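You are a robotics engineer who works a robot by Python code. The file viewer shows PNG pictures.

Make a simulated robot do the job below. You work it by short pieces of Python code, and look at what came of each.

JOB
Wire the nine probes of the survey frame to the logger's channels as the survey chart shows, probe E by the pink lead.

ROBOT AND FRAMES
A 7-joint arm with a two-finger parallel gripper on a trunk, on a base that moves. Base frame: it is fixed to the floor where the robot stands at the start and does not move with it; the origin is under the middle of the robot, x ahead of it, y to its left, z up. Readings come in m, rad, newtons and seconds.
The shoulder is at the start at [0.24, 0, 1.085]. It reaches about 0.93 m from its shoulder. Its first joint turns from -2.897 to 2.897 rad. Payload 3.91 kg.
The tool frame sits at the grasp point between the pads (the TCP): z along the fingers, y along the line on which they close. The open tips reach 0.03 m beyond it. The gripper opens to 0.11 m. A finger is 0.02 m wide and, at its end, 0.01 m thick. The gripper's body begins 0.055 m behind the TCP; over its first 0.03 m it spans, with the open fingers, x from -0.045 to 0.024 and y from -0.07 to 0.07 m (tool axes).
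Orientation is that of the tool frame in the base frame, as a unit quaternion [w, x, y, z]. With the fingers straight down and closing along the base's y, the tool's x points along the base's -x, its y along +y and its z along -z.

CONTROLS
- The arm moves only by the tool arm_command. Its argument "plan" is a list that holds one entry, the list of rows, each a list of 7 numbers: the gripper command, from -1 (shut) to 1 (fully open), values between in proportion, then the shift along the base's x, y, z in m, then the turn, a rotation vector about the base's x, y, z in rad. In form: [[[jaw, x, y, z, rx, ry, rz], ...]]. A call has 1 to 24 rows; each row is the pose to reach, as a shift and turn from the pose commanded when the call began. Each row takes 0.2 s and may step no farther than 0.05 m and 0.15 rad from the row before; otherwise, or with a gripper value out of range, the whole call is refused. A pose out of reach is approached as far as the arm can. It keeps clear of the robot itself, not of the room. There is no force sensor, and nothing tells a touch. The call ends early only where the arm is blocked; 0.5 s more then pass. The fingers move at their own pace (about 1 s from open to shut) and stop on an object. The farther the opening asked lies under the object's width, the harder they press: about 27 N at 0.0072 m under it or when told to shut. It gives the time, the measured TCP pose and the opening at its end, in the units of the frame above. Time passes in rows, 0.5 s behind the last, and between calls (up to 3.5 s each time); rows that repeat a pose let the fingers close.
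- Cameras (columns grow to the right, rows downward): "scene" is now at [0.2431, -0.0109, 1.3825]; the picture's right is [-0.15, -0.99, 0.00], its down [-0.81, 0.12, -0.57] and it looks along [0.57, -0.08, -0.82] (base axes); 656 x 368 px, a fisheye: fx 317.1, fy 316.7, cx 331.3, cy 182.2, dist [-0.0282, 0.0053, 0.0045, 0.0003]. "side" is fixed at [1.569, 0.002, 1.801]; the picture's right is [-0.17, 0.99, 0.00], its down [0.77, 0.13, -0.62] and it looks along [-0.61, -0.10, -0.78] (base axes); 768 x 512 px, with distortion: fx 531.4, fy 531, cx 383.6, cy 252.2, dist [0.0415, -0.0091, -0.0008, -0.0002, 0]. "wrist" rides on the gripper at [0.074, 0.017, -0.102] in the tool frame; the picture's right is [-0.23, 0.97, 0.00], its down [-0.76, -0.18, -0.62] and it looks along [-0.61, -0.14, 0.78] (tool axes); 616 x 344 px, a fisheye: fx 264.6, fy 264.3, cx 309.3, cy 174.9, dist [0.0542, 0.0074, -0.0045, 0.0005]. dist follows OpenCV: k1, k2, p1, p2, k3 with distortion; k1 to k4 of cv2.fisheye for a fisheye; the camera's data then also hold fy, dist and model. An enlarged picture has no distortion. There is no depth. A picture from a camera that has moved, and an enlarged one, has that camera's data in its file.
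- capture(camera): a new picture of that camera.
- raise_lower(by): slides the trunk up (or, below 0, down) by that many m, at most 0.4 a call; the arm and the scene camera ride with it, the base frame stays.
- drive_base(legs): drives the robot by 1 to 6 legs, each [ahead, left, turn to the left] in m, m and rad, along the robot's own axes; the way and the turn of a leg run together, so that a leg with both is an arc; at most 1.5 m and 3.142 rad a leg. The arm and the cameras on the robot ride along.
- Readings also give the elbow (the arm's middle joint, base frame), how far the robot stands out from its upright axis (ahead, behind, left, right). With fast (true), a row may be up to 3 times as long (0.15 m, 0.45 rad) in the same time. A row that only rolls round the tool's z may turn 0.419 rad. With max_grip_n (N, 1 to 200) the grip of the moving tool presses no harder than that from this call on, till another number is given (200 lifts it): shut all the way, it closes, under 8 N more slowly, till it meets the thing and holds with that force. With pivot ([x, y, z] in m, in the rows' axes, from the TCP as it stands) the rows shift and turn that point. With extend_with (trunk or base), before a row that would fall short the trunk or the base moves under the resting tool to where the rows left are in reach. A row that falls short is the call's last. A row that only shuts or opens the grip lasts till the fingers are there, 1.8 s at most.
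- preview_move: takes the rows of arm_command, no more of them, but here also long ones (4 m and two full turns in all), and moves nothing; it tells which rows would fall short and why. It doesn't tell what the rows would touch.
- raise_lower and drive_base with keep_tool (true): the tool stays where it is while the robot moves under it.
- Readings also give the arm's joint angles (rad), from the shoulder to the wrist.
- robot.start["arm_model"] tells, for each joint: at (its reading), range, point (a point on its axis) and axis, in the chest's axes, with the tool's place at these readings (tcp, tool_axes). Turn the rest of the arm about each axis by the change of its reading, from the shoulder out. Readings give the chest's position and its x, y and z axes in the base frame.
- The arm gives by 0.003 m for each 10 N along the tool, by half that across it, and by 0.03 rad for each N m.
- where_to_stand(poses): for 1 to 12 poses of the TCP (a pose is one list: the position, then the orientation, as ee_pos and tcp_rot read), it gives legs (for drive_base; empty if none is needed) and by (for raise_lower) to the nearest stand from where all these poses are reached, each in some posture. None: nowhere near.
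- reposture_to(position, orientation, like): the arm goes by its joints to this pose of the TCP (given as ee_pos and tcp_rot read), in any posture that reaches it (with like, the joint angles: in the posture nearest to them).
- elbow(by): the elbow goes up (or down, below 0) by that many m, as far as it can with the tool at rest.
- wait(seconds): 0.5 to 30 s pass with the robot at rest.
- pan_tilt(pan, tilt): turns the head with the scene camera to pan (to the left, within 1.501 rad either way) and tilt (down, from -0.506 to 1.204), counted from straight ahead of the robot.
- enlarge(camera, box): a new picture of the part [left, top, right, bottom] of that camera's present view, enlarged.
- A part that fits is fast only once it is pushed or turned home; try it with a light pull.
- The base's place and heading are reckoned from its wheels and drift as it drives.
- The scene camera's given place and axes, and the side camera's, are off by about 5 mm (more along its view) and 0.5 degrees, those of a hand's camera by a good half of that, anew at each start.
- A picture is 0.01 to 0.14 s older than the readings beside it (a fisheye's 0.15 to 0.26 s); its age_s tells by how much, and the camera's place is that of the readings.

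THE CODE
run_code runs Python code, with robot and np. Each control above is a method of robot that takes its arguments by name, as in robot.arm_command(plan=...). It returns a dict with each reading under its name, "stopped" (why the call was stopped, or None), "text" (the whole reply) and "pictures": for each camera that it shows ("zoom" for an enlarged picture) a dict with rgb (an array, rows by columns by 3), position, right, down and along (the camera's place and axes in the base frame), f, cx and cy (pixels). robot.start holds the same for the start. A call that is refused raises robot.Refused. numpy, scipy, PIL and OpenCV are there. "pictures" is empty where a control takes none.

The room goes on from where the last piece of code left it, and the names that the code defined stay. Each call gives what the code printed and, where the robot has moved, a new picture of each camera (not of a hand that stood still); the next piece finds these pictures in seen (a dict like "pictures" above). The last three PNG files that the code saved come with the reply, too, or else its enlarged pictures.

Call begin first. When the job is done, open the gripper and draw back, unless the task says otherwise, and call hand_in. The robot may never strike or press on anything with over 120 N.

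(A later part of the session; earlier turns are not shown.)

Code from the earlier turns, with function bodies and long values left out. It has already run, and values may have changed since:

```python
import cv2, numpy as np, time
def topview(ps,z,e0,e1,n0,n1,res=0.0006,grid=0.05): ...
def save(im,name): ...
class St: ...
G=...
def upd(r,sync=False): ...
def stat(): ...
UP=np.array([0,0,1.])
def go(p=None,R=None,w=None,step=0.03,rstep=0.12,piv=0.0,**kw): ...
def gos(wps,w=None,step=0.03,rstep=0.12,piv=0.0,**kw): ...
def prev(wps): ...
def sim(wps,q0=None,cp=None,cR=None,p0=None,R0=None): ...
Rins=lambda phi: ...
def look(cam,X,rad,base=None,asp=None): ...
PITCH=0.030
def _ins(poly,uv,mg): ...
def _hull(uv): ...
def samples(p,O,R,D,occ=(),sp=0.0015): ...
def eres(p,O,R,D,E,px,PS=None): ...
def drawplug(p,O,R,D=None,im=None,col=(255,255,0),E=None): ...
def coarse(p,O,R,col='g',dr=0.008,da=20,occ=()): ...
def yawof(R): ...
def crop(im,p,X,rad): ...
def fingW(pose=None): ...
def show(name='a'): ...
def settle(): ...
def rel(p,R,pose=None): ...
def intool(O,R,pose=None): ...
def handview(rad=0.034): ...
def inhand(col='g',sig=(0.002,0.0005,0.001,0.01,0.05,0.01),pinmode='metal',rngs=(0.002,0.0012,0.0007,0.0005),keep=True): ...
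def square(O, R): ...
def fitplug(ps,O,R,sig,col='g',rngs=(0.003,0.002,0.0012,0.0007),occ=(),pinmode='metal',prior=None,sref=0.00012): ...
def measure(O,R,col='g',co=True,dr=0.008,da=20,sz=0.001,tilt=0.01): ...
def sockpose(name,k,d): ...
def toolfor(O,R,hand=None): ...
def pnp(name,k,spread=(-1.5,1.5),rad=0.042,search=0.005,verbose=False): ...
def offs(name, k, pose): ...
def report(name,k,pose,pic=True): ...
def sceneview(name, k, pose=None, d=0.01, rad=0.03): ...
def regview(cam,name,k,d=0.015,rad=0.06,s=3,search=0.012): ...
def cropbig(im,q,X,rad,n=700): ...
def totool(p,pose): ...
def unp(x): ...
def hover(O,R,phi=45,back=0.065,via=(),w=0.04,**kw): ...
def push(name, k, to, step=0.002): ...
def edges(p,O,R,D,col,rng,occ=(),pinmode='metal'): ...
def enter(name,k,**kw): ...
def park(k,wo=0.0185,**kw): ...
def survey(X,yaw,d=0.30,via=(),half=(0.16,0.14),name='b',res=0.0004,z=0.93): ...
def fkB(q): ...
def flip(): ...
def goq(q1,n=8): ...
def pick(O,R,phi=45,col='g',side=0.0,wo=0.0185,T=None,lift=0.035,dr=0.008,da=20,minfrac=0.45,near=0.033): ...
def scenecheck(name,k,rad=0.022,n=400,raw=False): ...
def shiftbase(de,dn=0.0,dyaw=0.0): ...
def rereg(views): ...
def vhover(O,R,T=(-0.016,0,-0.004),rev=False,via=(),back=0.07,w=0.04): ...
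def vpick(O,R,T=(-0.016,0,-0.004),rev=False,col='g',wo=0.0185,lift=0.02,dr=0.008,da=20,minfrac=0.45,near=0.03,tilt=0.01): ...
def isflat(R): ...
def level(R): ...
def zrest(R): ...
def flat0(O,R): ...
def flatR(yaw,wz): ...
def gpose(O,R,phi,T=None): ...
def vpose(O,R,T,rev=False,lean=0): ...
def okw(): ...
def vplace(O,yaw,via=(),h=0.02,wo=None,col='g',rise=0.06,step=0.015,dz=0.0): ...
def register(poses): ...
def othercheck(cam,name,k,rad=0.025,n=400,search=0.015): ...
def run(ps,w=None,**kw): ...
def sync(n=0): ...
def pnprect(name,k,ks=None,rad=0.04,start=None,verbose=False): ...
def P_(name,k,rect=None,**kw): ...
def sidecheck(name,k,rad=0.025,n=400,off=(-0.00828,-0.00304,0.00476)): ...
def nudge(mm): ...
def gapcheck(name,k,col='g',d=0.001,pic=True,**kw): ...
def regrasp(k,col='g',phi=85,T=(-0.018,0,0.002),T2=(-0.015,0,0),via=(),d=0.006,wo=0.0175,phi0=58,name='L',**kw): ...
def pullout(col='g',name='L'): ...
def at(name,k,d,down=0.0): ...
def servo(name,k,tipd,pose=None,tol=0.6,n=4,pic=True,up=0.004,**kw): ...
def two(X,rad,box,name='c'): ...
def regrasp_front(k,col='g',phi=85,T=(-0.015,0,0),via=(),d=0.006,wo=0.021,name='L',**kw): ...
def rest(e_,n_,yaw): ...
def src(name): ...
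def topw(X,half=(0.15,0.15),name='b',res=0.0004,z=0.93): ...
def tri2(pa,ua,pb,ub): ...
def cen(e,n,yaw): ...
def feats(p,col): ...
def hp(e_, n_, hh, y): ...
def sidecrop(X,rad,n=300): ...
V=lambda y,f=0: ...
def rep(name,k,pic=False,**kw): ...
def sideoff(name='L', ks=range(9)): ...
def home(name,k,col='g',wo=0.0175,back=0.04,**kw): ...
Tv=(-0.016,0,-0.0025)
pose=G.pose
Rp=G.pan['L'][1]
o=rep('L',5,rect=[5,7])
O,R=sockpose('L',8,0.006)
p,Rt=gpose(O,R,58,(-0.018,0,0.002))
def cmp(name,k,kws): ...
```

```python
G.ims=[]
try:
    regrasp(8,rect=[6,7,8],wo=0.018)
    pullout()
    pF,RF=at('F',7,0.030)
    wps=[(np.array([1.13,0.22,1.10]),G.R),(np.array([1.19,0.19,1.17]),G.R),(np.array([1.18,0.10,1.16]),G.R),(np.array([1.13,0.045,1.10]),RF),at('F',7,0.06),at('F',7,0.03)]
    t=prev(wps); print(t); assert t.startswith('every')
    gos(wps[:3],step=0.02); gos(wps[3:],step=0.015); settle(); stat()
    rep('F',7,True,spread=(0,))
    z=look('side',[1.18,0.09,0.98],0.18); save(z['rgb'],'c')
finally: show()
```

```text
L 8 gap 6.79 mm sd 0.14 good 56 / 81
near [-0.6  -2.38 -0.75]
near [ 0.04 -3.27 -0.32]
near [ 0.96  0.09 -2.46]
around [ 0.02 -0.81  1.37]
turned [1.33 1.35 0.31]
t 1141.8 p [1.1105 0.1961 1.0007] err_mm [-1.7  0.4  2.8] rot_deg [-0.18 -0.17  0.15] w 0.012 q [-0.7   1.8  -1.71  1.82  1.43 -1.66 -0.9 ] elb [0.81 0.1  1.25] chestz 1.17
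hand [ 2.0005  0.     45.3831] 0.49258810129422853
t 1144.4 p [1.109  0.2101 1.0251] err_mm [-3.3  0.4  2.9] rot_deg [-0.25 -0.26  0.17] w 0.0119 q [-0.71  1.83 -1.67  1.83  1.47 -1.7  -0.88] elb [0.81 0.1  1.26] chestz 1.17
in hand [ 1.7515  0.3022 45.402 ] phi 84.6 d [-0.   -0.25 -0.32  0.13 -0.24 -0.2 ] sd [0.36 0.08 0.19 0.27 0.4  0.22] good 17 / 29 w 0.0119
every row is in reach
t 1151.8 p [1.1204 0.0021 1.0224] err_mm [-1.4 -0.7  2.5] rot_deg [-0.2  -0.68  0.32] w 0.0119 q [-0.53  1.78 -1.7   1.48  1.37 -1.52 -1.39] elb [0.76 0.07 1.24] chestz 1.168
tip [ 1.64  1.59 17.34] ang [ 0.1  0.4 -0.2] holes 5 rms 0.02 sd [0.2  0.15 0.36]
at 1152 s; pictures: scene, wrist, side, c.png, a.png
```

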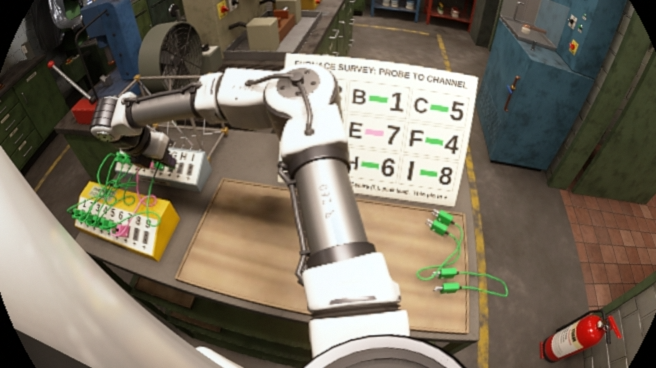

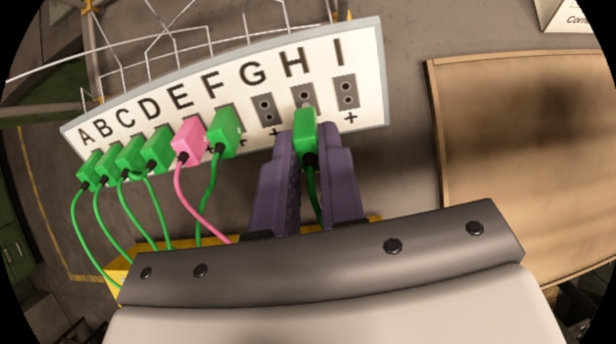

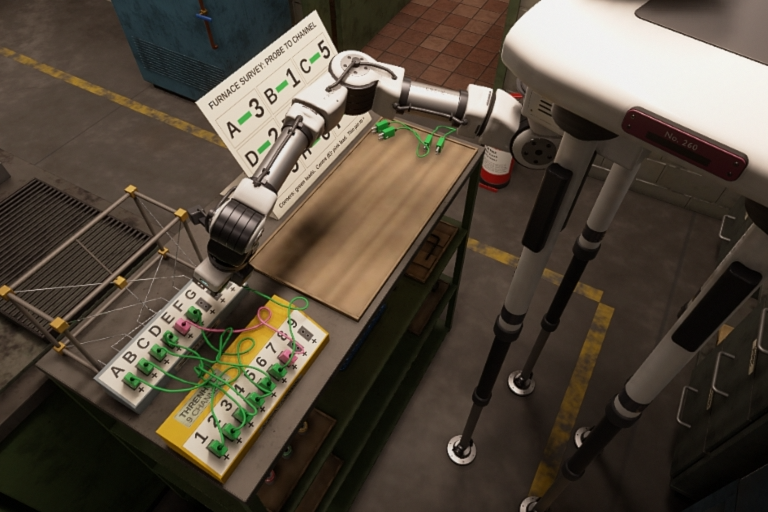

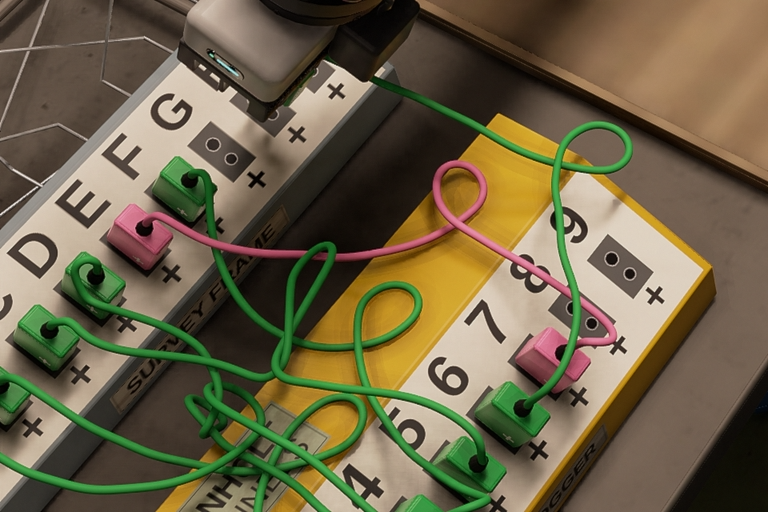

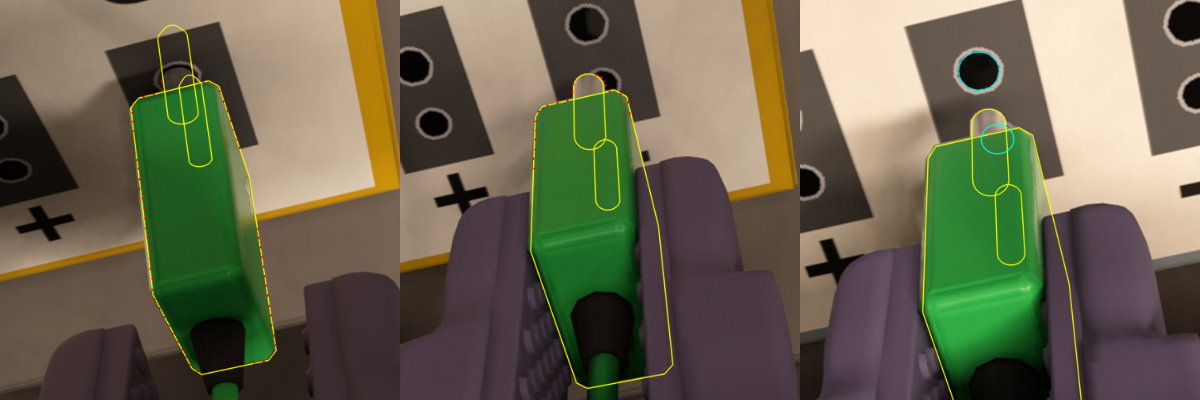

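```python
G.ims=[]
servo('F',7,0.003,None,spread=(0,))
o,a=offs('F',7,G.pose); assert np.hypot(o[0],o[1])<0.9
try: home('F',7,wo=0.018,spread=(0,))
finally:
    z=look('side',[1.15,0.11,0.98],0.15); save(z['rgb'],'c'); z=look('scene',[1.14,0.13,0.98],0.1); save(z['rgb'],'b'); show()
```

```text
tip [1.67 1.12 2.8 ] ang [ 0.1  0.4 -0.2] holes 4 rms 0.02 sd [0.18 0.13 0.33]
tip [-0.77 -0.14  2.79] ang [ 0.1  0.4 -0.2] holes 4 rms 0.02 sd [0.18 0.12 0.33]
tip [ 0.37 -0.04  2.82] ang [ 0.1  0.4 -0.2] holes 4 rms 0.02 sd [0.18 0.13 0.33]
tip [ 0.37 -0.04  2.82] ang [ 0.1  0.4 -0.2] holes 4 rms 0.02 sd [0.18 0.13 0.33]
cmd 5.5 tip [ 0.23 -0.07 -4.27] ang [ 0.3  0.2 -0.2] holes 4 rms 0.02 sd [0.17 0.11 0.32]
cmd 19.5 arm 0.00 tip [  0.2   -0.09 -15.1 ] ang [ 0.5  0.3 -0.2] holes 4 rms 0.03 sd [0.17 0.09 0.3 ]
cmd 21.5 arm -0.02 tip [  0.41  -1.45 -17.3 ] ang [ 0.4  0.3 -0.2] holes 2 rms 0.04 sd [0.78 0.16 1.49]
t 1160.7 p [ 1.1214 -0.0117  0.9947] err_mm [-2.2  3.2  8.8] rot_deg [-0.74 -0.63  0.18] w 0.0119 q [-0.54  1.74 -1.74  1.44  1.32 -1.48 -1.4 ] elb [0.76 0.07 1.22] chestz 1.17
pull: arm -0.01 tip [  0.26  -0.04 -14.88] ang [ 0.3  0.2 -0.2] holes 4 rms 0.02 sd [0.16 0.09 0.3 ]
F 7 gap -0.21 mm sd 0.32 good 38 / 67
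at 1165 s; pictures: scene, wrist, side, c.png, b.png, a.png
```

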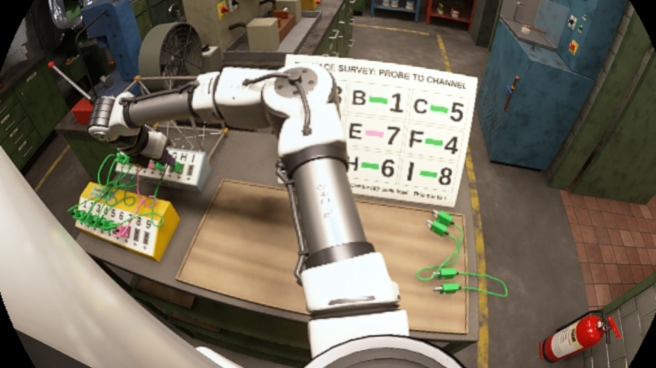

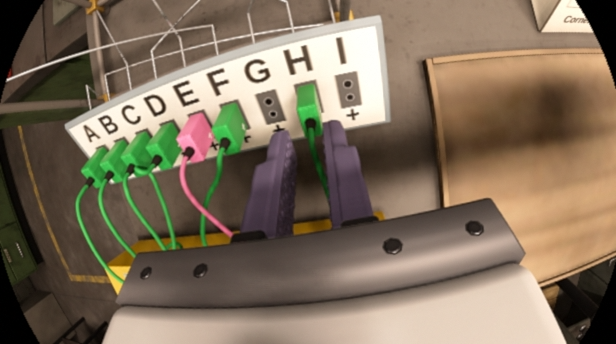

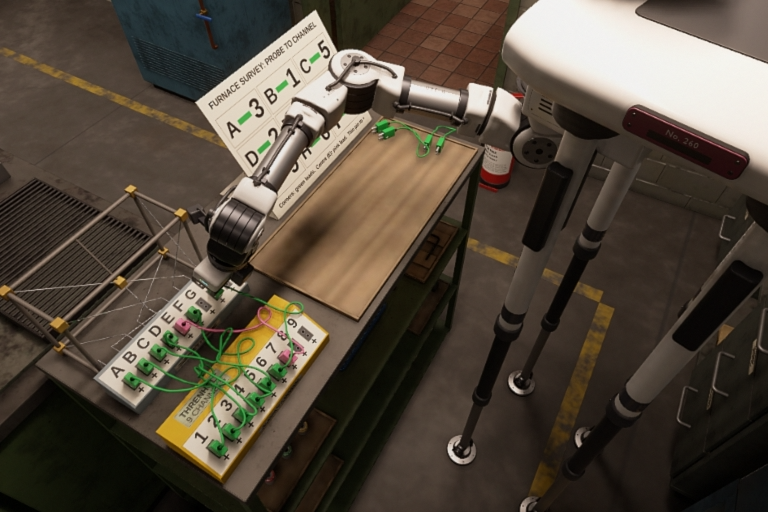

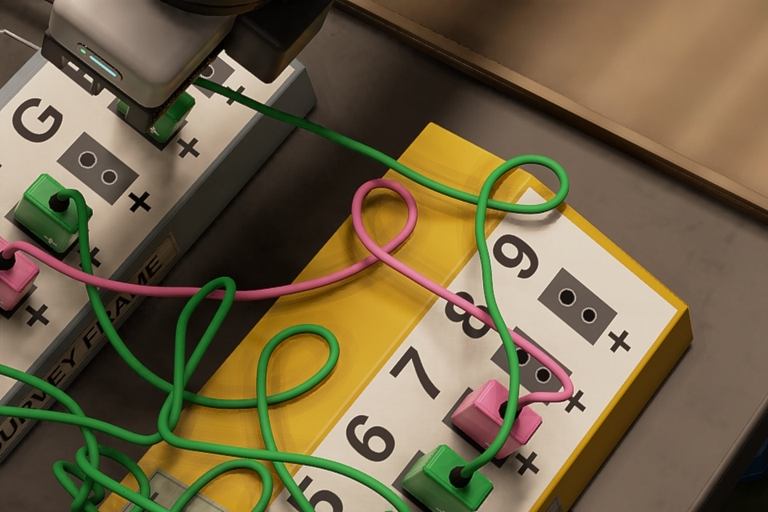

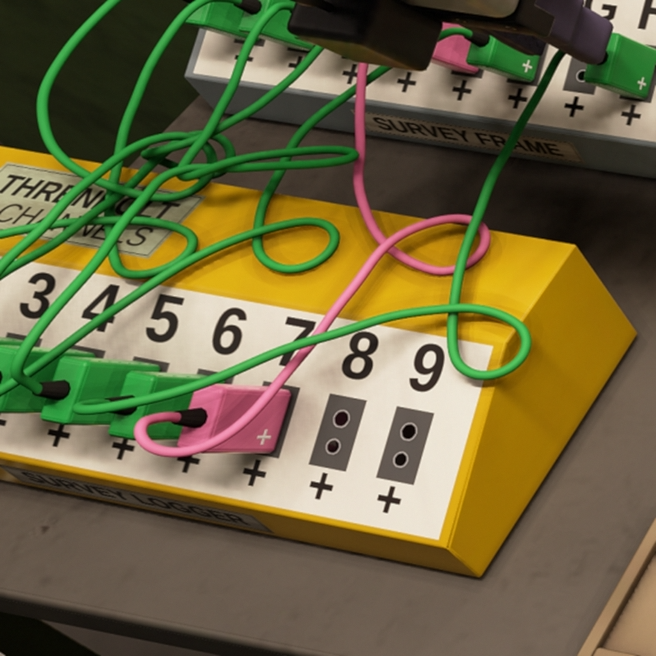

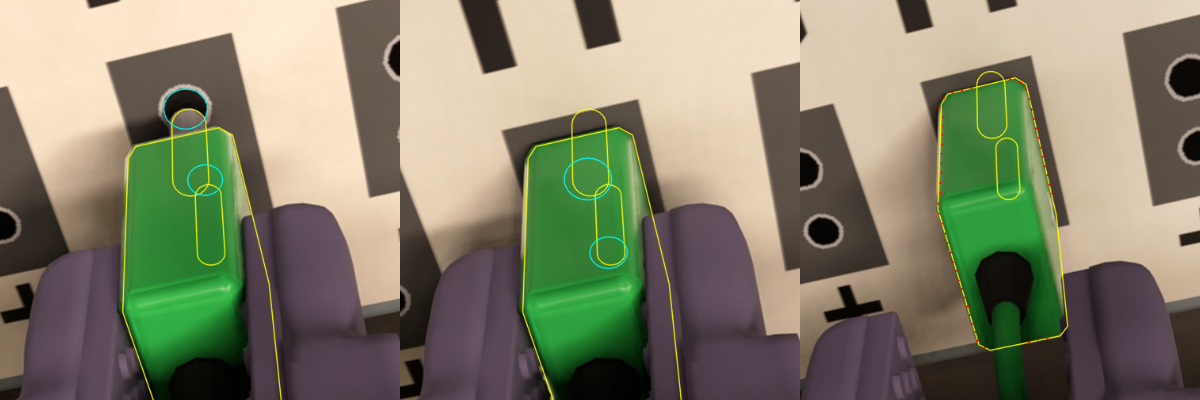

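```python
G.ims=[]
gos([(G.p+[0,0.015,0.035],G.R),(G.p+[-0.01,0.04,0.085],G.R),([1.02,0.10,1.16],V(250,5)),([0.88,0.08,1.16],V(215,0))]); settle()
r=robot.pan_tilt(pan=0.0,tilt=0.9); upd(r)
shiftbase(0.17,0.0,0)
O,R=cen(0.503,0.009,-27)
via=[([0.85,0.06,1.14],V(200,0)),([0.62,0.05,1.10],V(165,0))]
p,Rt=vpose(O,R,Tv,True); wps=via+[(p+UP*0.09,Rt),(p,Rt)]; sim(wps); t=prev(wps); print(t)
if t.startswith('every'):
    vhover(O,R,T=Tv,rev=True,via=via)
    O,R,I=measure(O,R,'g',dr=0.008,da=12,sz=0.0007)
    topw((0.50,0.06),half=(0.11,0.12),res=0.0003)
show()
```

```text
drove None [ 0.1716  0.0004 -0.0003] base [0.8662 0.6326 0.    ] -105.53505291316336
t 1172.6 p [1.0447 0.0807 1.1626] err_mm [-3.9  1.8  2.6] rot_deg [-0.61 -0.06 -0.  ] w 0.0177 q [ 0.15  1.88 -1.22  2.    2.   -1.74 -0.5 ] elb [0.69 0.08 1.29] chestz 1.169
[0.85 0.06 1.14] q [ 0.71  1.74 -1.13  2.2   1.98 -1.81 -0.61] err 0.0 elb [0.52 0.18 1.24] wr [0.85 0.06 1.35]
[0.62 0.05 1.1 ] q [ 1.23  1.61 -1.21  2.1   1.79 -1.86 -0.67] err 0.0 elb [0.44 0.35 1.2 ] wr [0.62 0.05 1.31]
[0.503 0.009 1.044] q [ 1.26  1.53 -1.33  1.81  1.59 -1.81 -0.83] err 0.0 elb [0.44 0.36 1.16] wr [0.5  0.01 1.25]
[0.503 0.009 0.954] q [ 1.29  1.4  -1.47  1.83  1.44 -1.71 -0.84] err 0.0 elb [0.45 0.36 1.11] wr [0.5  0.01 1.16]
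every row is in reach
plug [ 0.5173 -0.0028  0.9249] yaw -27.2 coarse 0.70 good 58 / 76 tilt [ 0.5 -0.2]
at 1178 s; pictures: scene, wrist, side, b.png, a.png
```

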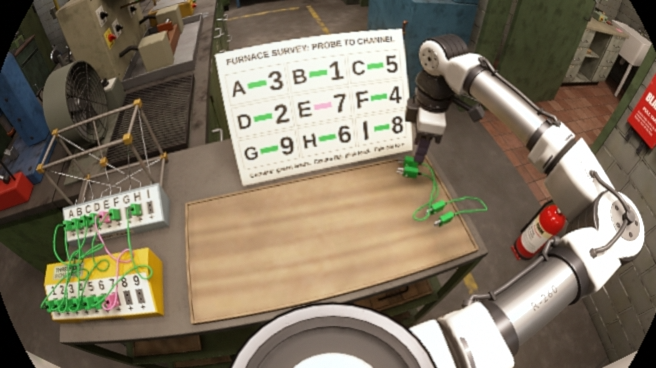

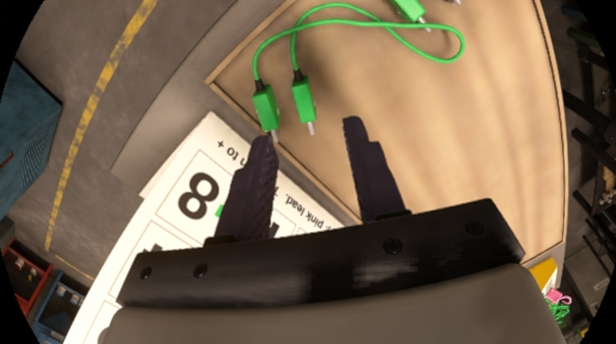

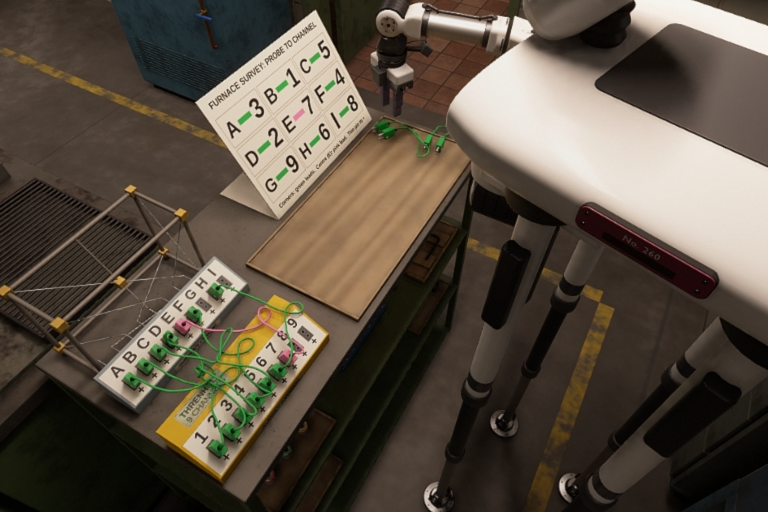

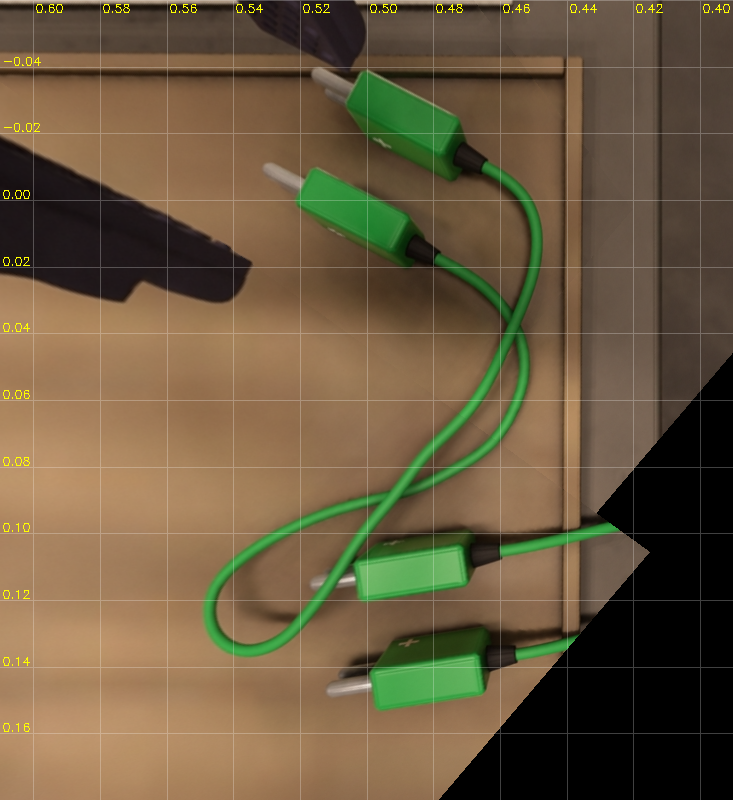

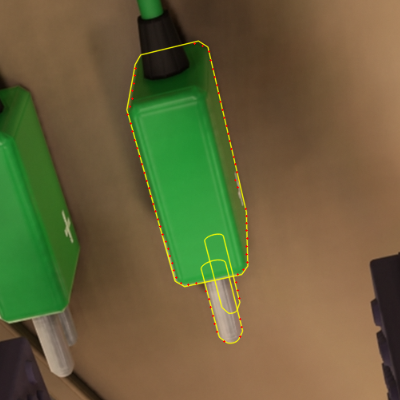

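```python
G.ims=[]
O,R=vpick(O,R,T=Tv,rev=True,lift=0.012); G.ims=G.ims[-1:]
wps=[hp(0.57,0.005,0.012,-25),hp(0.64,0.015,0.012,-25),hp(0.70,0.02,0.012,-25)]
sim(wps); t=prev(wps); print(t)
for w_ in wps:
    gos([w_],step=0.01); settle(); sidecrop([0.56,0.06,0.93],0.15,400)
show()
```

```text
plug [ 0.5175 -0.0029  0.9246] yaw -27.2 coarse 0.76 good 59 / 77 tilt [ 0.5 -0.2]
plug [ 0.5194 -0.0033  0.9238] yaw -27.1 coarse 0.73 good 46 / 60 tilt [-0.2  0. ]
t 1182.2 p [0.5037 0.0043 0.9555] err_mm [-3.   1.5  4.3] rot_deg [-0.18  0.36 -0.04] w 0.019 q [ 1.28  1.58 -1.6   1.83  1.57 -1.54 -0.82] elb [0.44 0.36 1.17] chestz 1.17
plug [ 0.5191 -0.0033  0.9239] yaw -27.2 coarse 0.68 good 46 / 59 tilt [-0.1 -0.4]
before grip [-15.5428   0.2196  27.0646]
[0.556 0.012 0.965] q [ 1.27  1.59 -1.58  1.96  1.58 -1.56 -0.72] err 0.0 elb [0.44 0.35 1.18] wr [0.56 0.01 1.17]
[0.626 0.022 0.965] q [ 1.21  1.59 -1.58  2.11  1.58 -1.55 -0.51] err 0.0 elb [0.45 0.33 1.18] wr [0.63 0.02 1.17]
[0.686 0.027 0.965] q [ 1.12  1.59 -1.58  2.19  1.58 -1.55 -0.33] err 0.0 elb [0.45 0.3  1.18] wr [0.69 0.03 1.17]
every row is in reach
at 1191 s; pictures: scene, wrist, side, a.png
```

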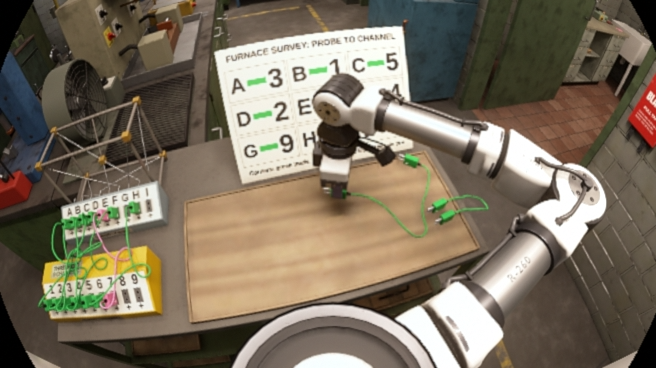

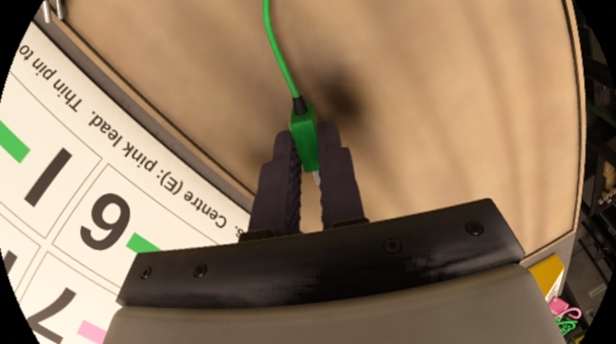

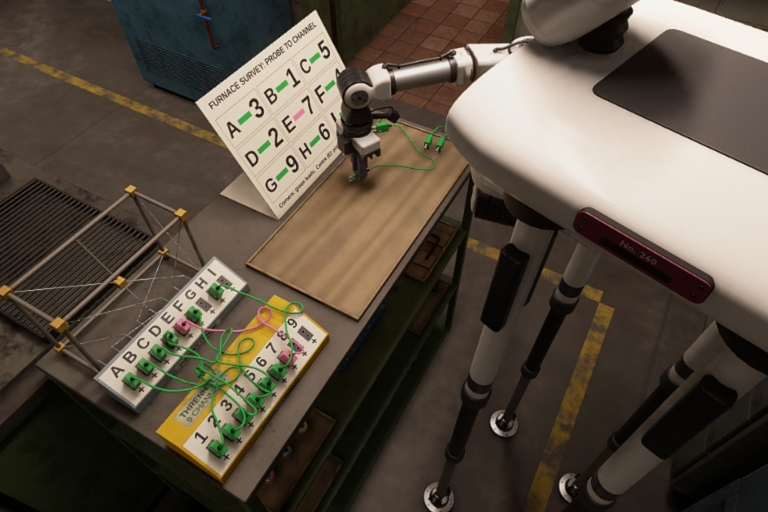

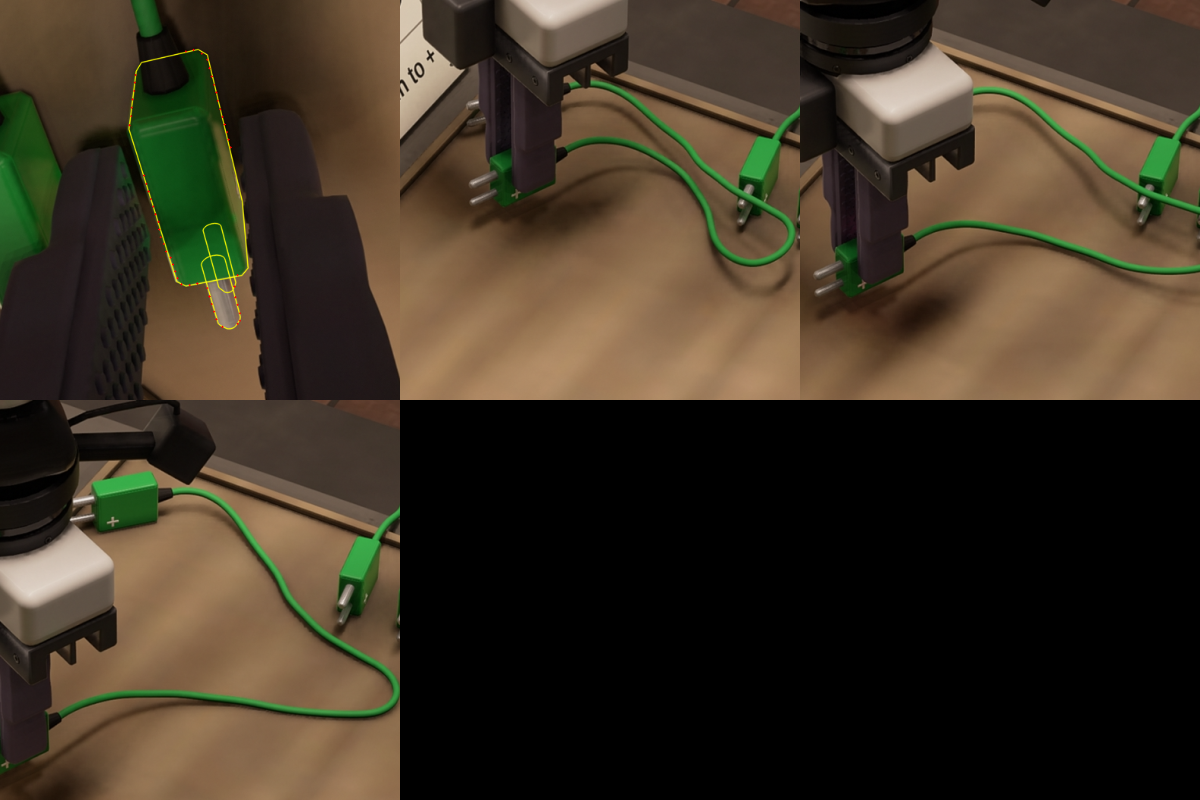

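```python
G.ims=[]
wps=[hp(0.77,0.06,0.012,-20),hp(0.83,0.08,0.012,-20),hp(0.89,0.085,0.012,-25)]
t=prev(wps); print(t)
for w_ in wps:
    gos([w_],step=0.008); settle(); sidecrop([0.58,0.05,0.93],0.15,400)
show()
```

```text
every row is in reach
at 1200 s; pictures: scene, wrist, side, a.png
```

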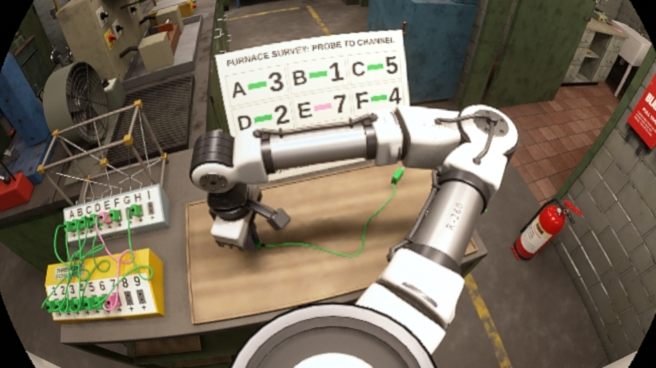

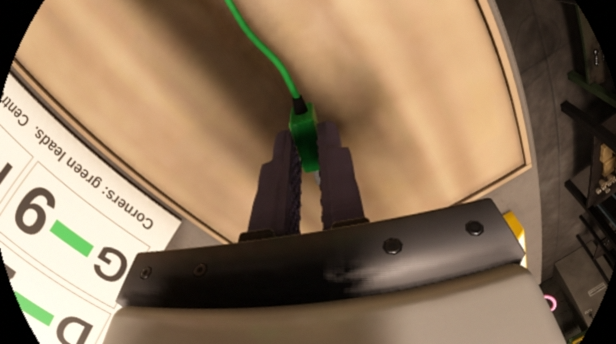

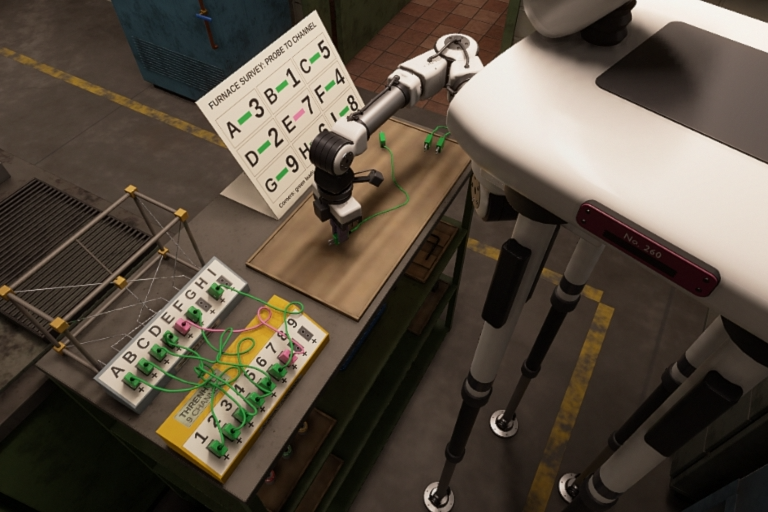

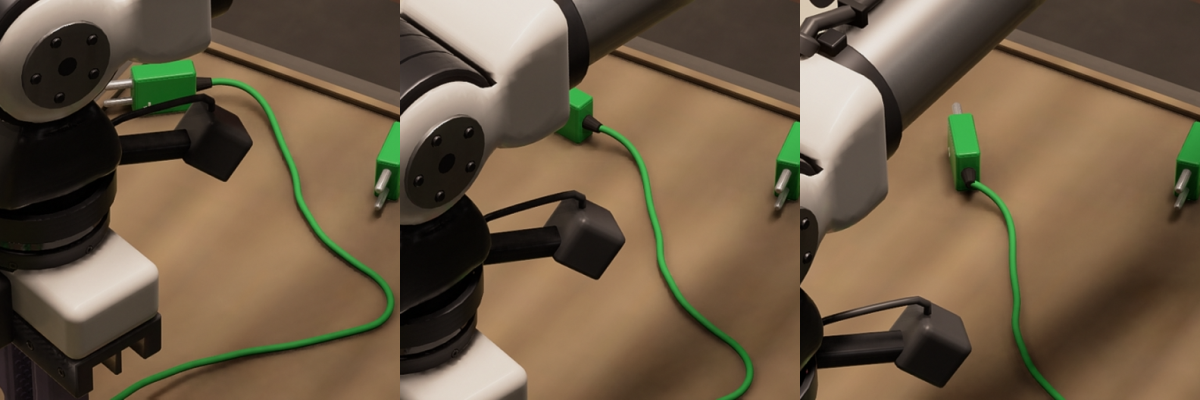

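```python
G.ims=[]
wps=[hp(0.945,0.075,0.012,-35),hp(0.995,0.06,0.012,-50),hp(0.95,0.02,0.012,-92)]
sim(wps); t=prev(wps); print(t); assert t.startswith('every')
gos(wps[:2],step=0.008); settle(); sidecrop([0.72,0.09,0.93],0.2,400)
P9a=vplace((0.95,0.02),-92,h=0.012,step=0.012)
sidecrop([0.78,0.09,0.93],0.22,400); show()
```

```text
[0.932 0.084 0.965] q [ 0.51  1.61 -1.59  2.35  1.59 -1.53  0.61] err 0.0 elb [0.57 0.12 1.18] wr [0.93 0.08 1.17]
[0.985 0.072 0.965] q [ 0.34  1.61 -1.59  2.24  1.59 -1.53  0.93] err 0.0 elb [0.62 0.09 1.18] wr [0.99 0.07 1.17]
[0.951 0.035 0.965] q [ 0.43  1.62 -1.59  2.18  1.6  -1.53  1.51] err 0.0 elb [0.6  0.1  1.19] wr [0.95 0.04 1.17]
every row is in reach
plug [0.9525 0.0111 0.9262] yaw -67.1 coarse 0.18 good 8 / 56 tilt [0.2 0.1]
at 1210 s; pictures: scene, wrist, side, a.png
```

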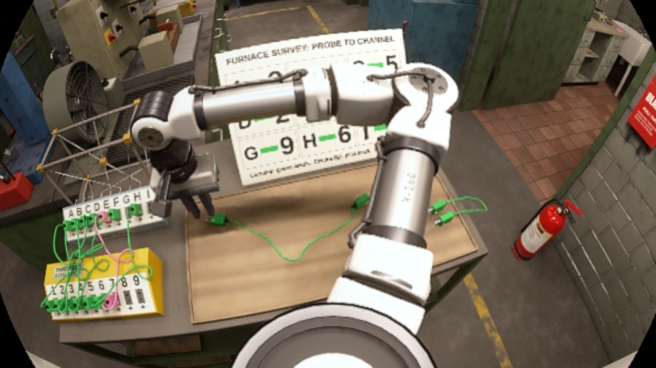

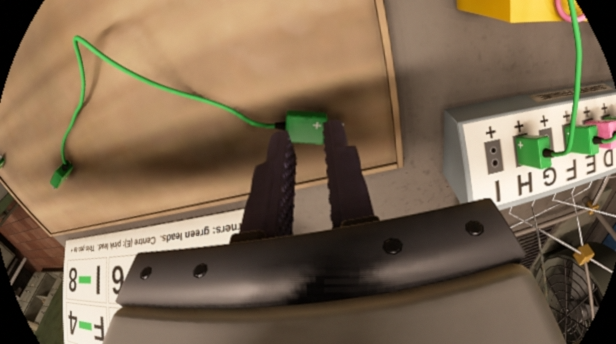

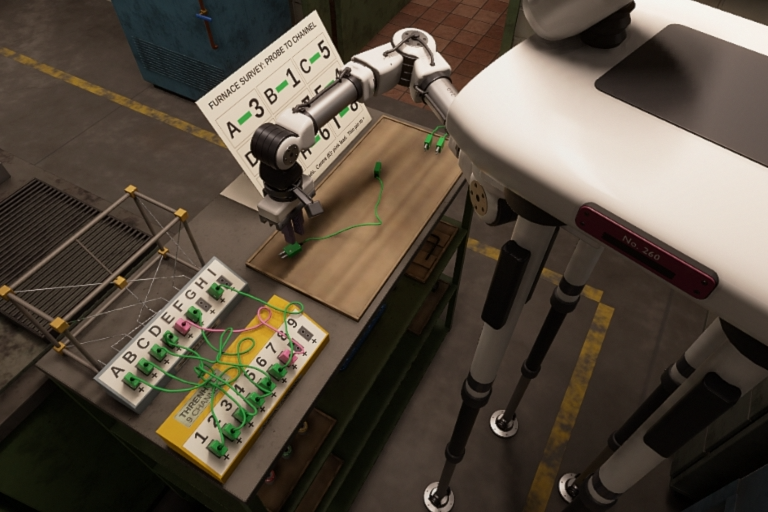

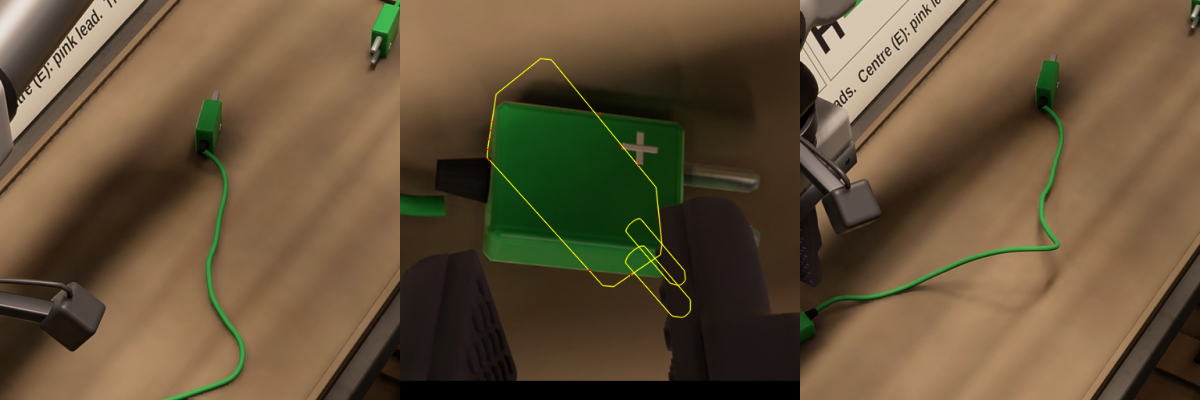

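```python
G.ims=[]
gos([(G.p+UP*0.05,G.R),([1.0,0.08,1.15],V(170,0)),([1.05,0.10,1.16],V(255,0))]); settle()
shiftbase(-0.21,0.0,0)
register((([1.12,0.16,1.13],Rins(65),'L',8),([1.12,0.05,1.10],Rins(90),'F',7)))
print(G.pan['L'][0],G.pan['F'][0])
p=look('side',[0.93,0.05,0.93],0.12); p['position']=p['position']+G.soff
save(topview([p],0.93,0.83,1.03,-0.05,0.15,0.0004,0.02),'b')
O,R=cen(0.95,0.033,340)
via=[([1.04,0.07,1.12],V(290,15))]
p,Rt=gpose(O,R,45); wps=via+[(p-Rt[:,2]*0.065+UP*0.03,Rt),(p-Rt[:,2]*0.065,Rt),(p,Rt)]; sim(wps); t=prev(wps); print(t)
```

```text
drove None [-0.2116  0.0006  0.0005] base [0.655  0.6321 0.    ] -105.36316557462413
t 1219.5 p [0.8356 0.1017 1.1648] err_mm [-3.   1.1  4.8] rot_deg [-0.39 -0.42 -0.15] w 0.0183 q [ 0.13  1.86 -1.17  2.04  2.01 -1.77 -1.14] elb [0.48 0.08 1.28] chestz 1.167
4 [ 2.1632 -2.2675 -1.9701] [-0.0417 -0.0106  0.2672] [-4.0173  1.7428  4.8   ]
4 [ 2.2533 -1.4536 -2.3419] [-0.0019  0.1063  0.2538] [-2.8569  0.9586  4.1   ]
rereg [ 2.2083 -1.8606 -2.156 ] 0.26048651157332364
[1.2299 0.1689 0.9537] [ 1.2126 -0.0344  0.9535]
[1.04 0.07 1.12] q [-0.4   1.91 -1.49  1.66  1.66 -1.58 -1.7 ] err 0.0 elb [0.66 0.07 1.29] wr [1.02 0.12 1.32]
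[0.888 0.055 1.021] q [ 0.4   1.62 -1.59  2.36  1.15 -0.84 -2.5 ] err 0.0 elb [0.39 0.1  1.18] wr [0.75 0.11 1.17]
[0.888 0.055 0.991] q [ 0.4   1.57 -1.67  2.36  1.05 -0.83 -2.49] err 0.0 elb [0.39 0.1  1.16] wr [0.75 0.11 1.14]
[0.931 0.04  0.945] q [ 0.26  1.48 -1.75  2.22  0.92 -0.82 -2.46] err 0.0 elb [0.44 0.08 1.13] wr [0.8  0.09 1.09]
every row is in reach
at 1224 s; pictures: scene, wrist, side, b.png
```

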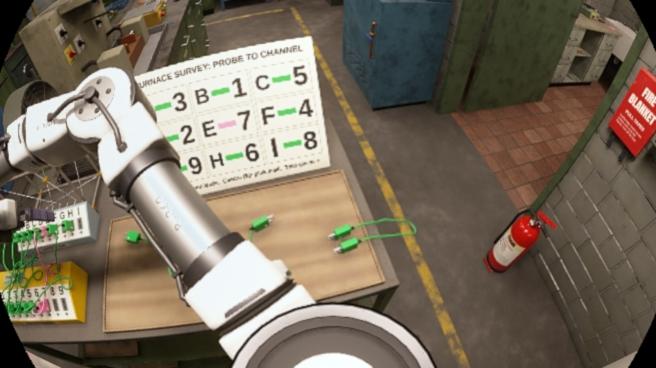

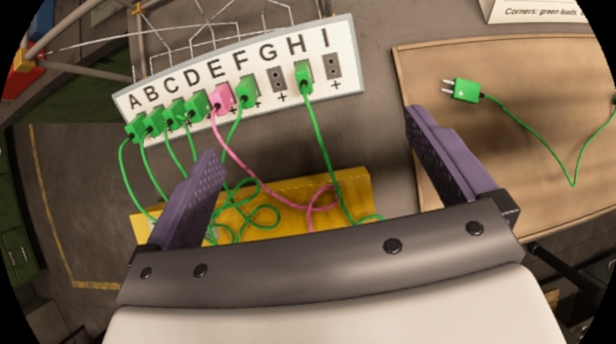

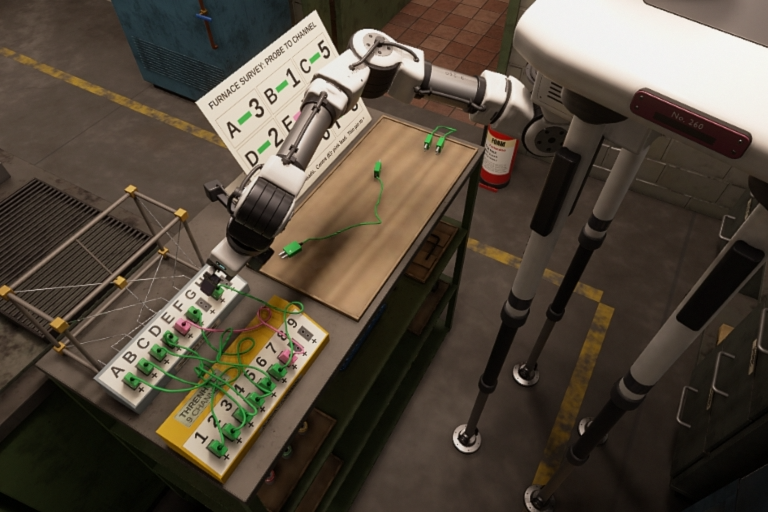

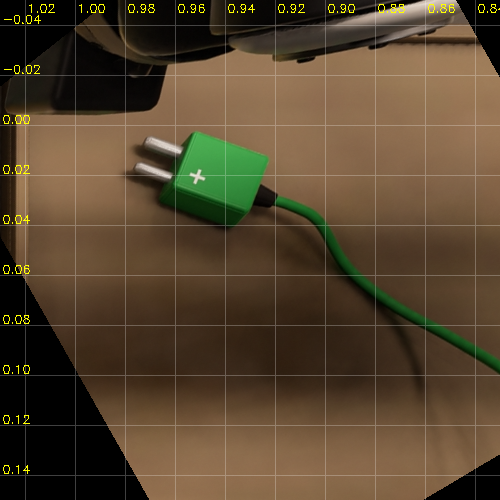

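```python
h_save=G.hand
R=flatR(343,+1); O=np.array([0.959,0.017,zrest(R)])
Op,Rpl=G.pan['L']
for phi,Tq in ((52,(-0.018,0,0.0025)),(55,(-0.018,0,0.003))):
    p,Rt=gpose(O,R,phi,np.array(Tq)); G.hand=(Rt.T@(O-p),Rt.T@R)
    ps,Rs=at('L',8,0.005)
    def pan(X): return ((ps+Rs@np.array(X)-(Op+Rpl@[4*PITCH,0,0]))@Rpl*1e3).round(0)
    print(phi,'cam',pan(G.het),'body',pan([0.024,0.07,-0.055]),pan([0.024,-0.07,-0.055]),'finger',pan([0.0115,0.029,0.013]))
    wps=[([1.04,0.07,1.12],V(290,15)),(p-Rt[:,2]*0.065,Rt),(p,Rt),([1.0,0.06,1.01],V(345,20)),([1.09,0.16,1.08],V(350,-15)),at('L',8,0.06),at('L',8,0.005)]
    sim(wps); print(prev(wps))
G.hand=h_save
```

```text
52 cam [-143.   18.   80.] body [-74.  70.  75.] [-74. -70.  75.] finger [-22.  29.  29.]
[1.04 0.07 1.12] q [-0.4   1.91 -1.49  1.66  1.66 -1.58 -1.7 ] err 0.0 elb [0.66 0.07 1.29] wr [1.02 0.12 1.32]
[0.87  0.044 0.981] q [ 0.5   1.59 -1.77  2.36  0.99 -0.58 -2.56] err 0.0 elb [0.36 0.12 1.17] wr [0.72 0.09 1.11]
[0.919 0.029 0.941] q [ 0.35  1.47 -1.81  2.22  0.86 -0.62 -2.51] err 0.0 elb [0.41 0.09 1.12] wr [0.76 0.08 1.07]
[1.   0.06 1.01] q [-0.14  1.84 -1.67  1.91  1.63 -1.08 -2.66] err 0.0 elb [0.58 0.05 1.26] wr [0.93 0.08 1.2 ]
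[1.09 0.16 1.08] q [-0.77  1.92 -1.74  1.29  2.04 -1.76 -2.79] err 0.0 elb [0.78 0.12 1.28] wr [1.14 0.15 1.28]
[1.132 0.221 1.042] q [-1.39  1.93 -2.39  0.9   2.08 -2.01 -2.82] err 0.0 elb [0.91 0.27 1.27] wr [1.26 0.3  1.18]
[1.131 0.194 0.994] q [-1.34  1.83 -2.33  0.86  1.96 -1.98 -2.83] err 0.0 elb [0.91 0.25 1.23] wr [1.26 0.27 1.13]
every row is in reach
55 cam [-140.   18.   87.] body [-71.  70.  79.] [-71. -70.  79.] finger [-22.  29.  30.]
[1.04 0.07 1.12] q [-0.4   1.91 -1.49  1.66  1.66 -1.58 -1.7 ] err 0.0 elb [0.66 0.07 1.29] wr [1.02 0.12 1.32]
[0.867 0.045 0.978] q [ 0.53  1.59 -1.81  2.37  0.89 -0.51 -2.5 ] err 0.0 elb [0.35 0.13 1.17] wr [0.71 0.09 1.1 ]
[0.918 0.029 0.941] q [ 0.37  1.46 -1.84  2.23  0.78 -0.57 -2.47] err 0.0 elb [0.4  0.1  1.12] wr [0.76 0.08 1.06]
[1.   0.06 1.01] q [-0.14  1.88 -1.7   1.91  1.66 -1.04 -2.66] err 0.0 elb [0.58 0.06 1.27] wr [0.93 0.08 1.2 ]
[1.09 0.16 1.08] q [-0.78  1.94 -1.77  1.29  2.07 -1.74 -2.8 ] err 0.0 elb [0.78 0.12 1.29] wr [1.14 0.15 1.28]
[1.131 0.222 1.043] q [-1.32  1.92 -2.24  0.97  1.97 -2.01 -2.76] err 0.0 elb [0.9  0.25 1.27] wr [1.25 0.3  1.19]
[1.13  0.194 0.995] q [-1.27  1.81 -2.18  0.94  1.84 -1.98 -2.77] err 0.0 elb [0.9  0.23 1.23] wr [1.25 0.28 1.14]
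every row is in reach
at 1224 s; pictures: scene, wrist, side
```

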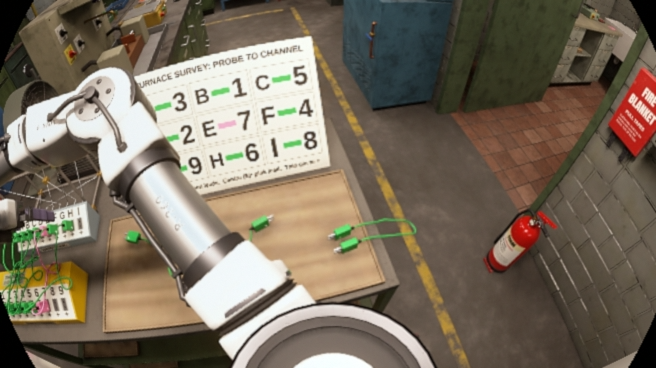

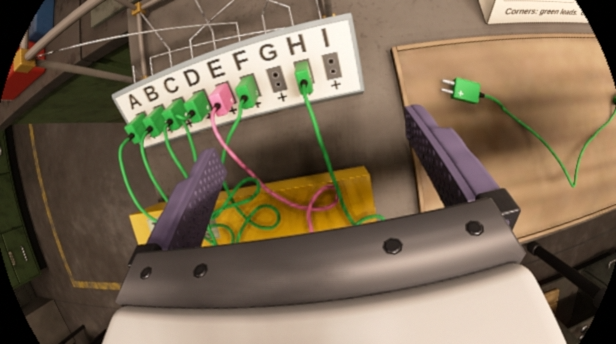

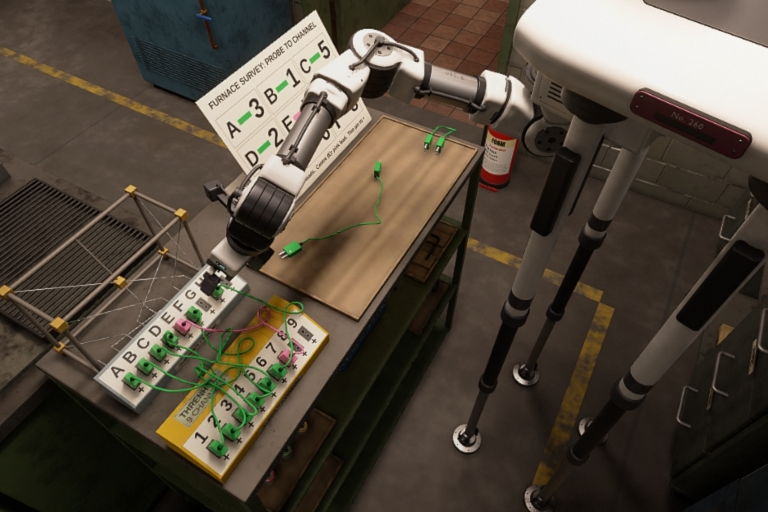

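```python
G.ims=[]
Tq=np.array([-0.018,0,0.003])
p,Rt=gpose(O,R,54,Tq)
gos([([1.04,0.07,1.12],V(290,15)),([0.95,0.05,1.07],V(330,30)),(p-Rt[:,2]*0.065+UP*0.025,Rt),(p-Rt[:,2]*0.065,Rt)],w=0.045); settle(); stat()
O,R,I=measure(O,R,'g',dr=0.012,da=15,sz=0.001,tilt=0.03); print(R.round(2))
z=look('scene',[0.92,0.03,0.93],0.08); save(z['rgb'],'b'); show()
```

```text
t 1228.2 p [0.8668 0.0453 0.9821] err_mm [-1.5  0.6  2.9] rot_deg [ 0.28 -0.3   0.23] w 0.0453 q [ 0.57  1.36 -1.71  2.37  1.02 -0.72 -2.75] elb [0.35 0.14 1.09] chestz 1.17
plug [0.9538 0.0059 0.919 ] yaw -21.3 coarse 0.79 good 98 / 98 tilt [-0.6 -1.3]
[[ 0.93  0.05 -0.36]
 [-0.36 -0.01 -0.93]
 [-0.05  1.    0.01]]
at 1228 s; pictures: scene, wrist, side, b.png, a.png
```

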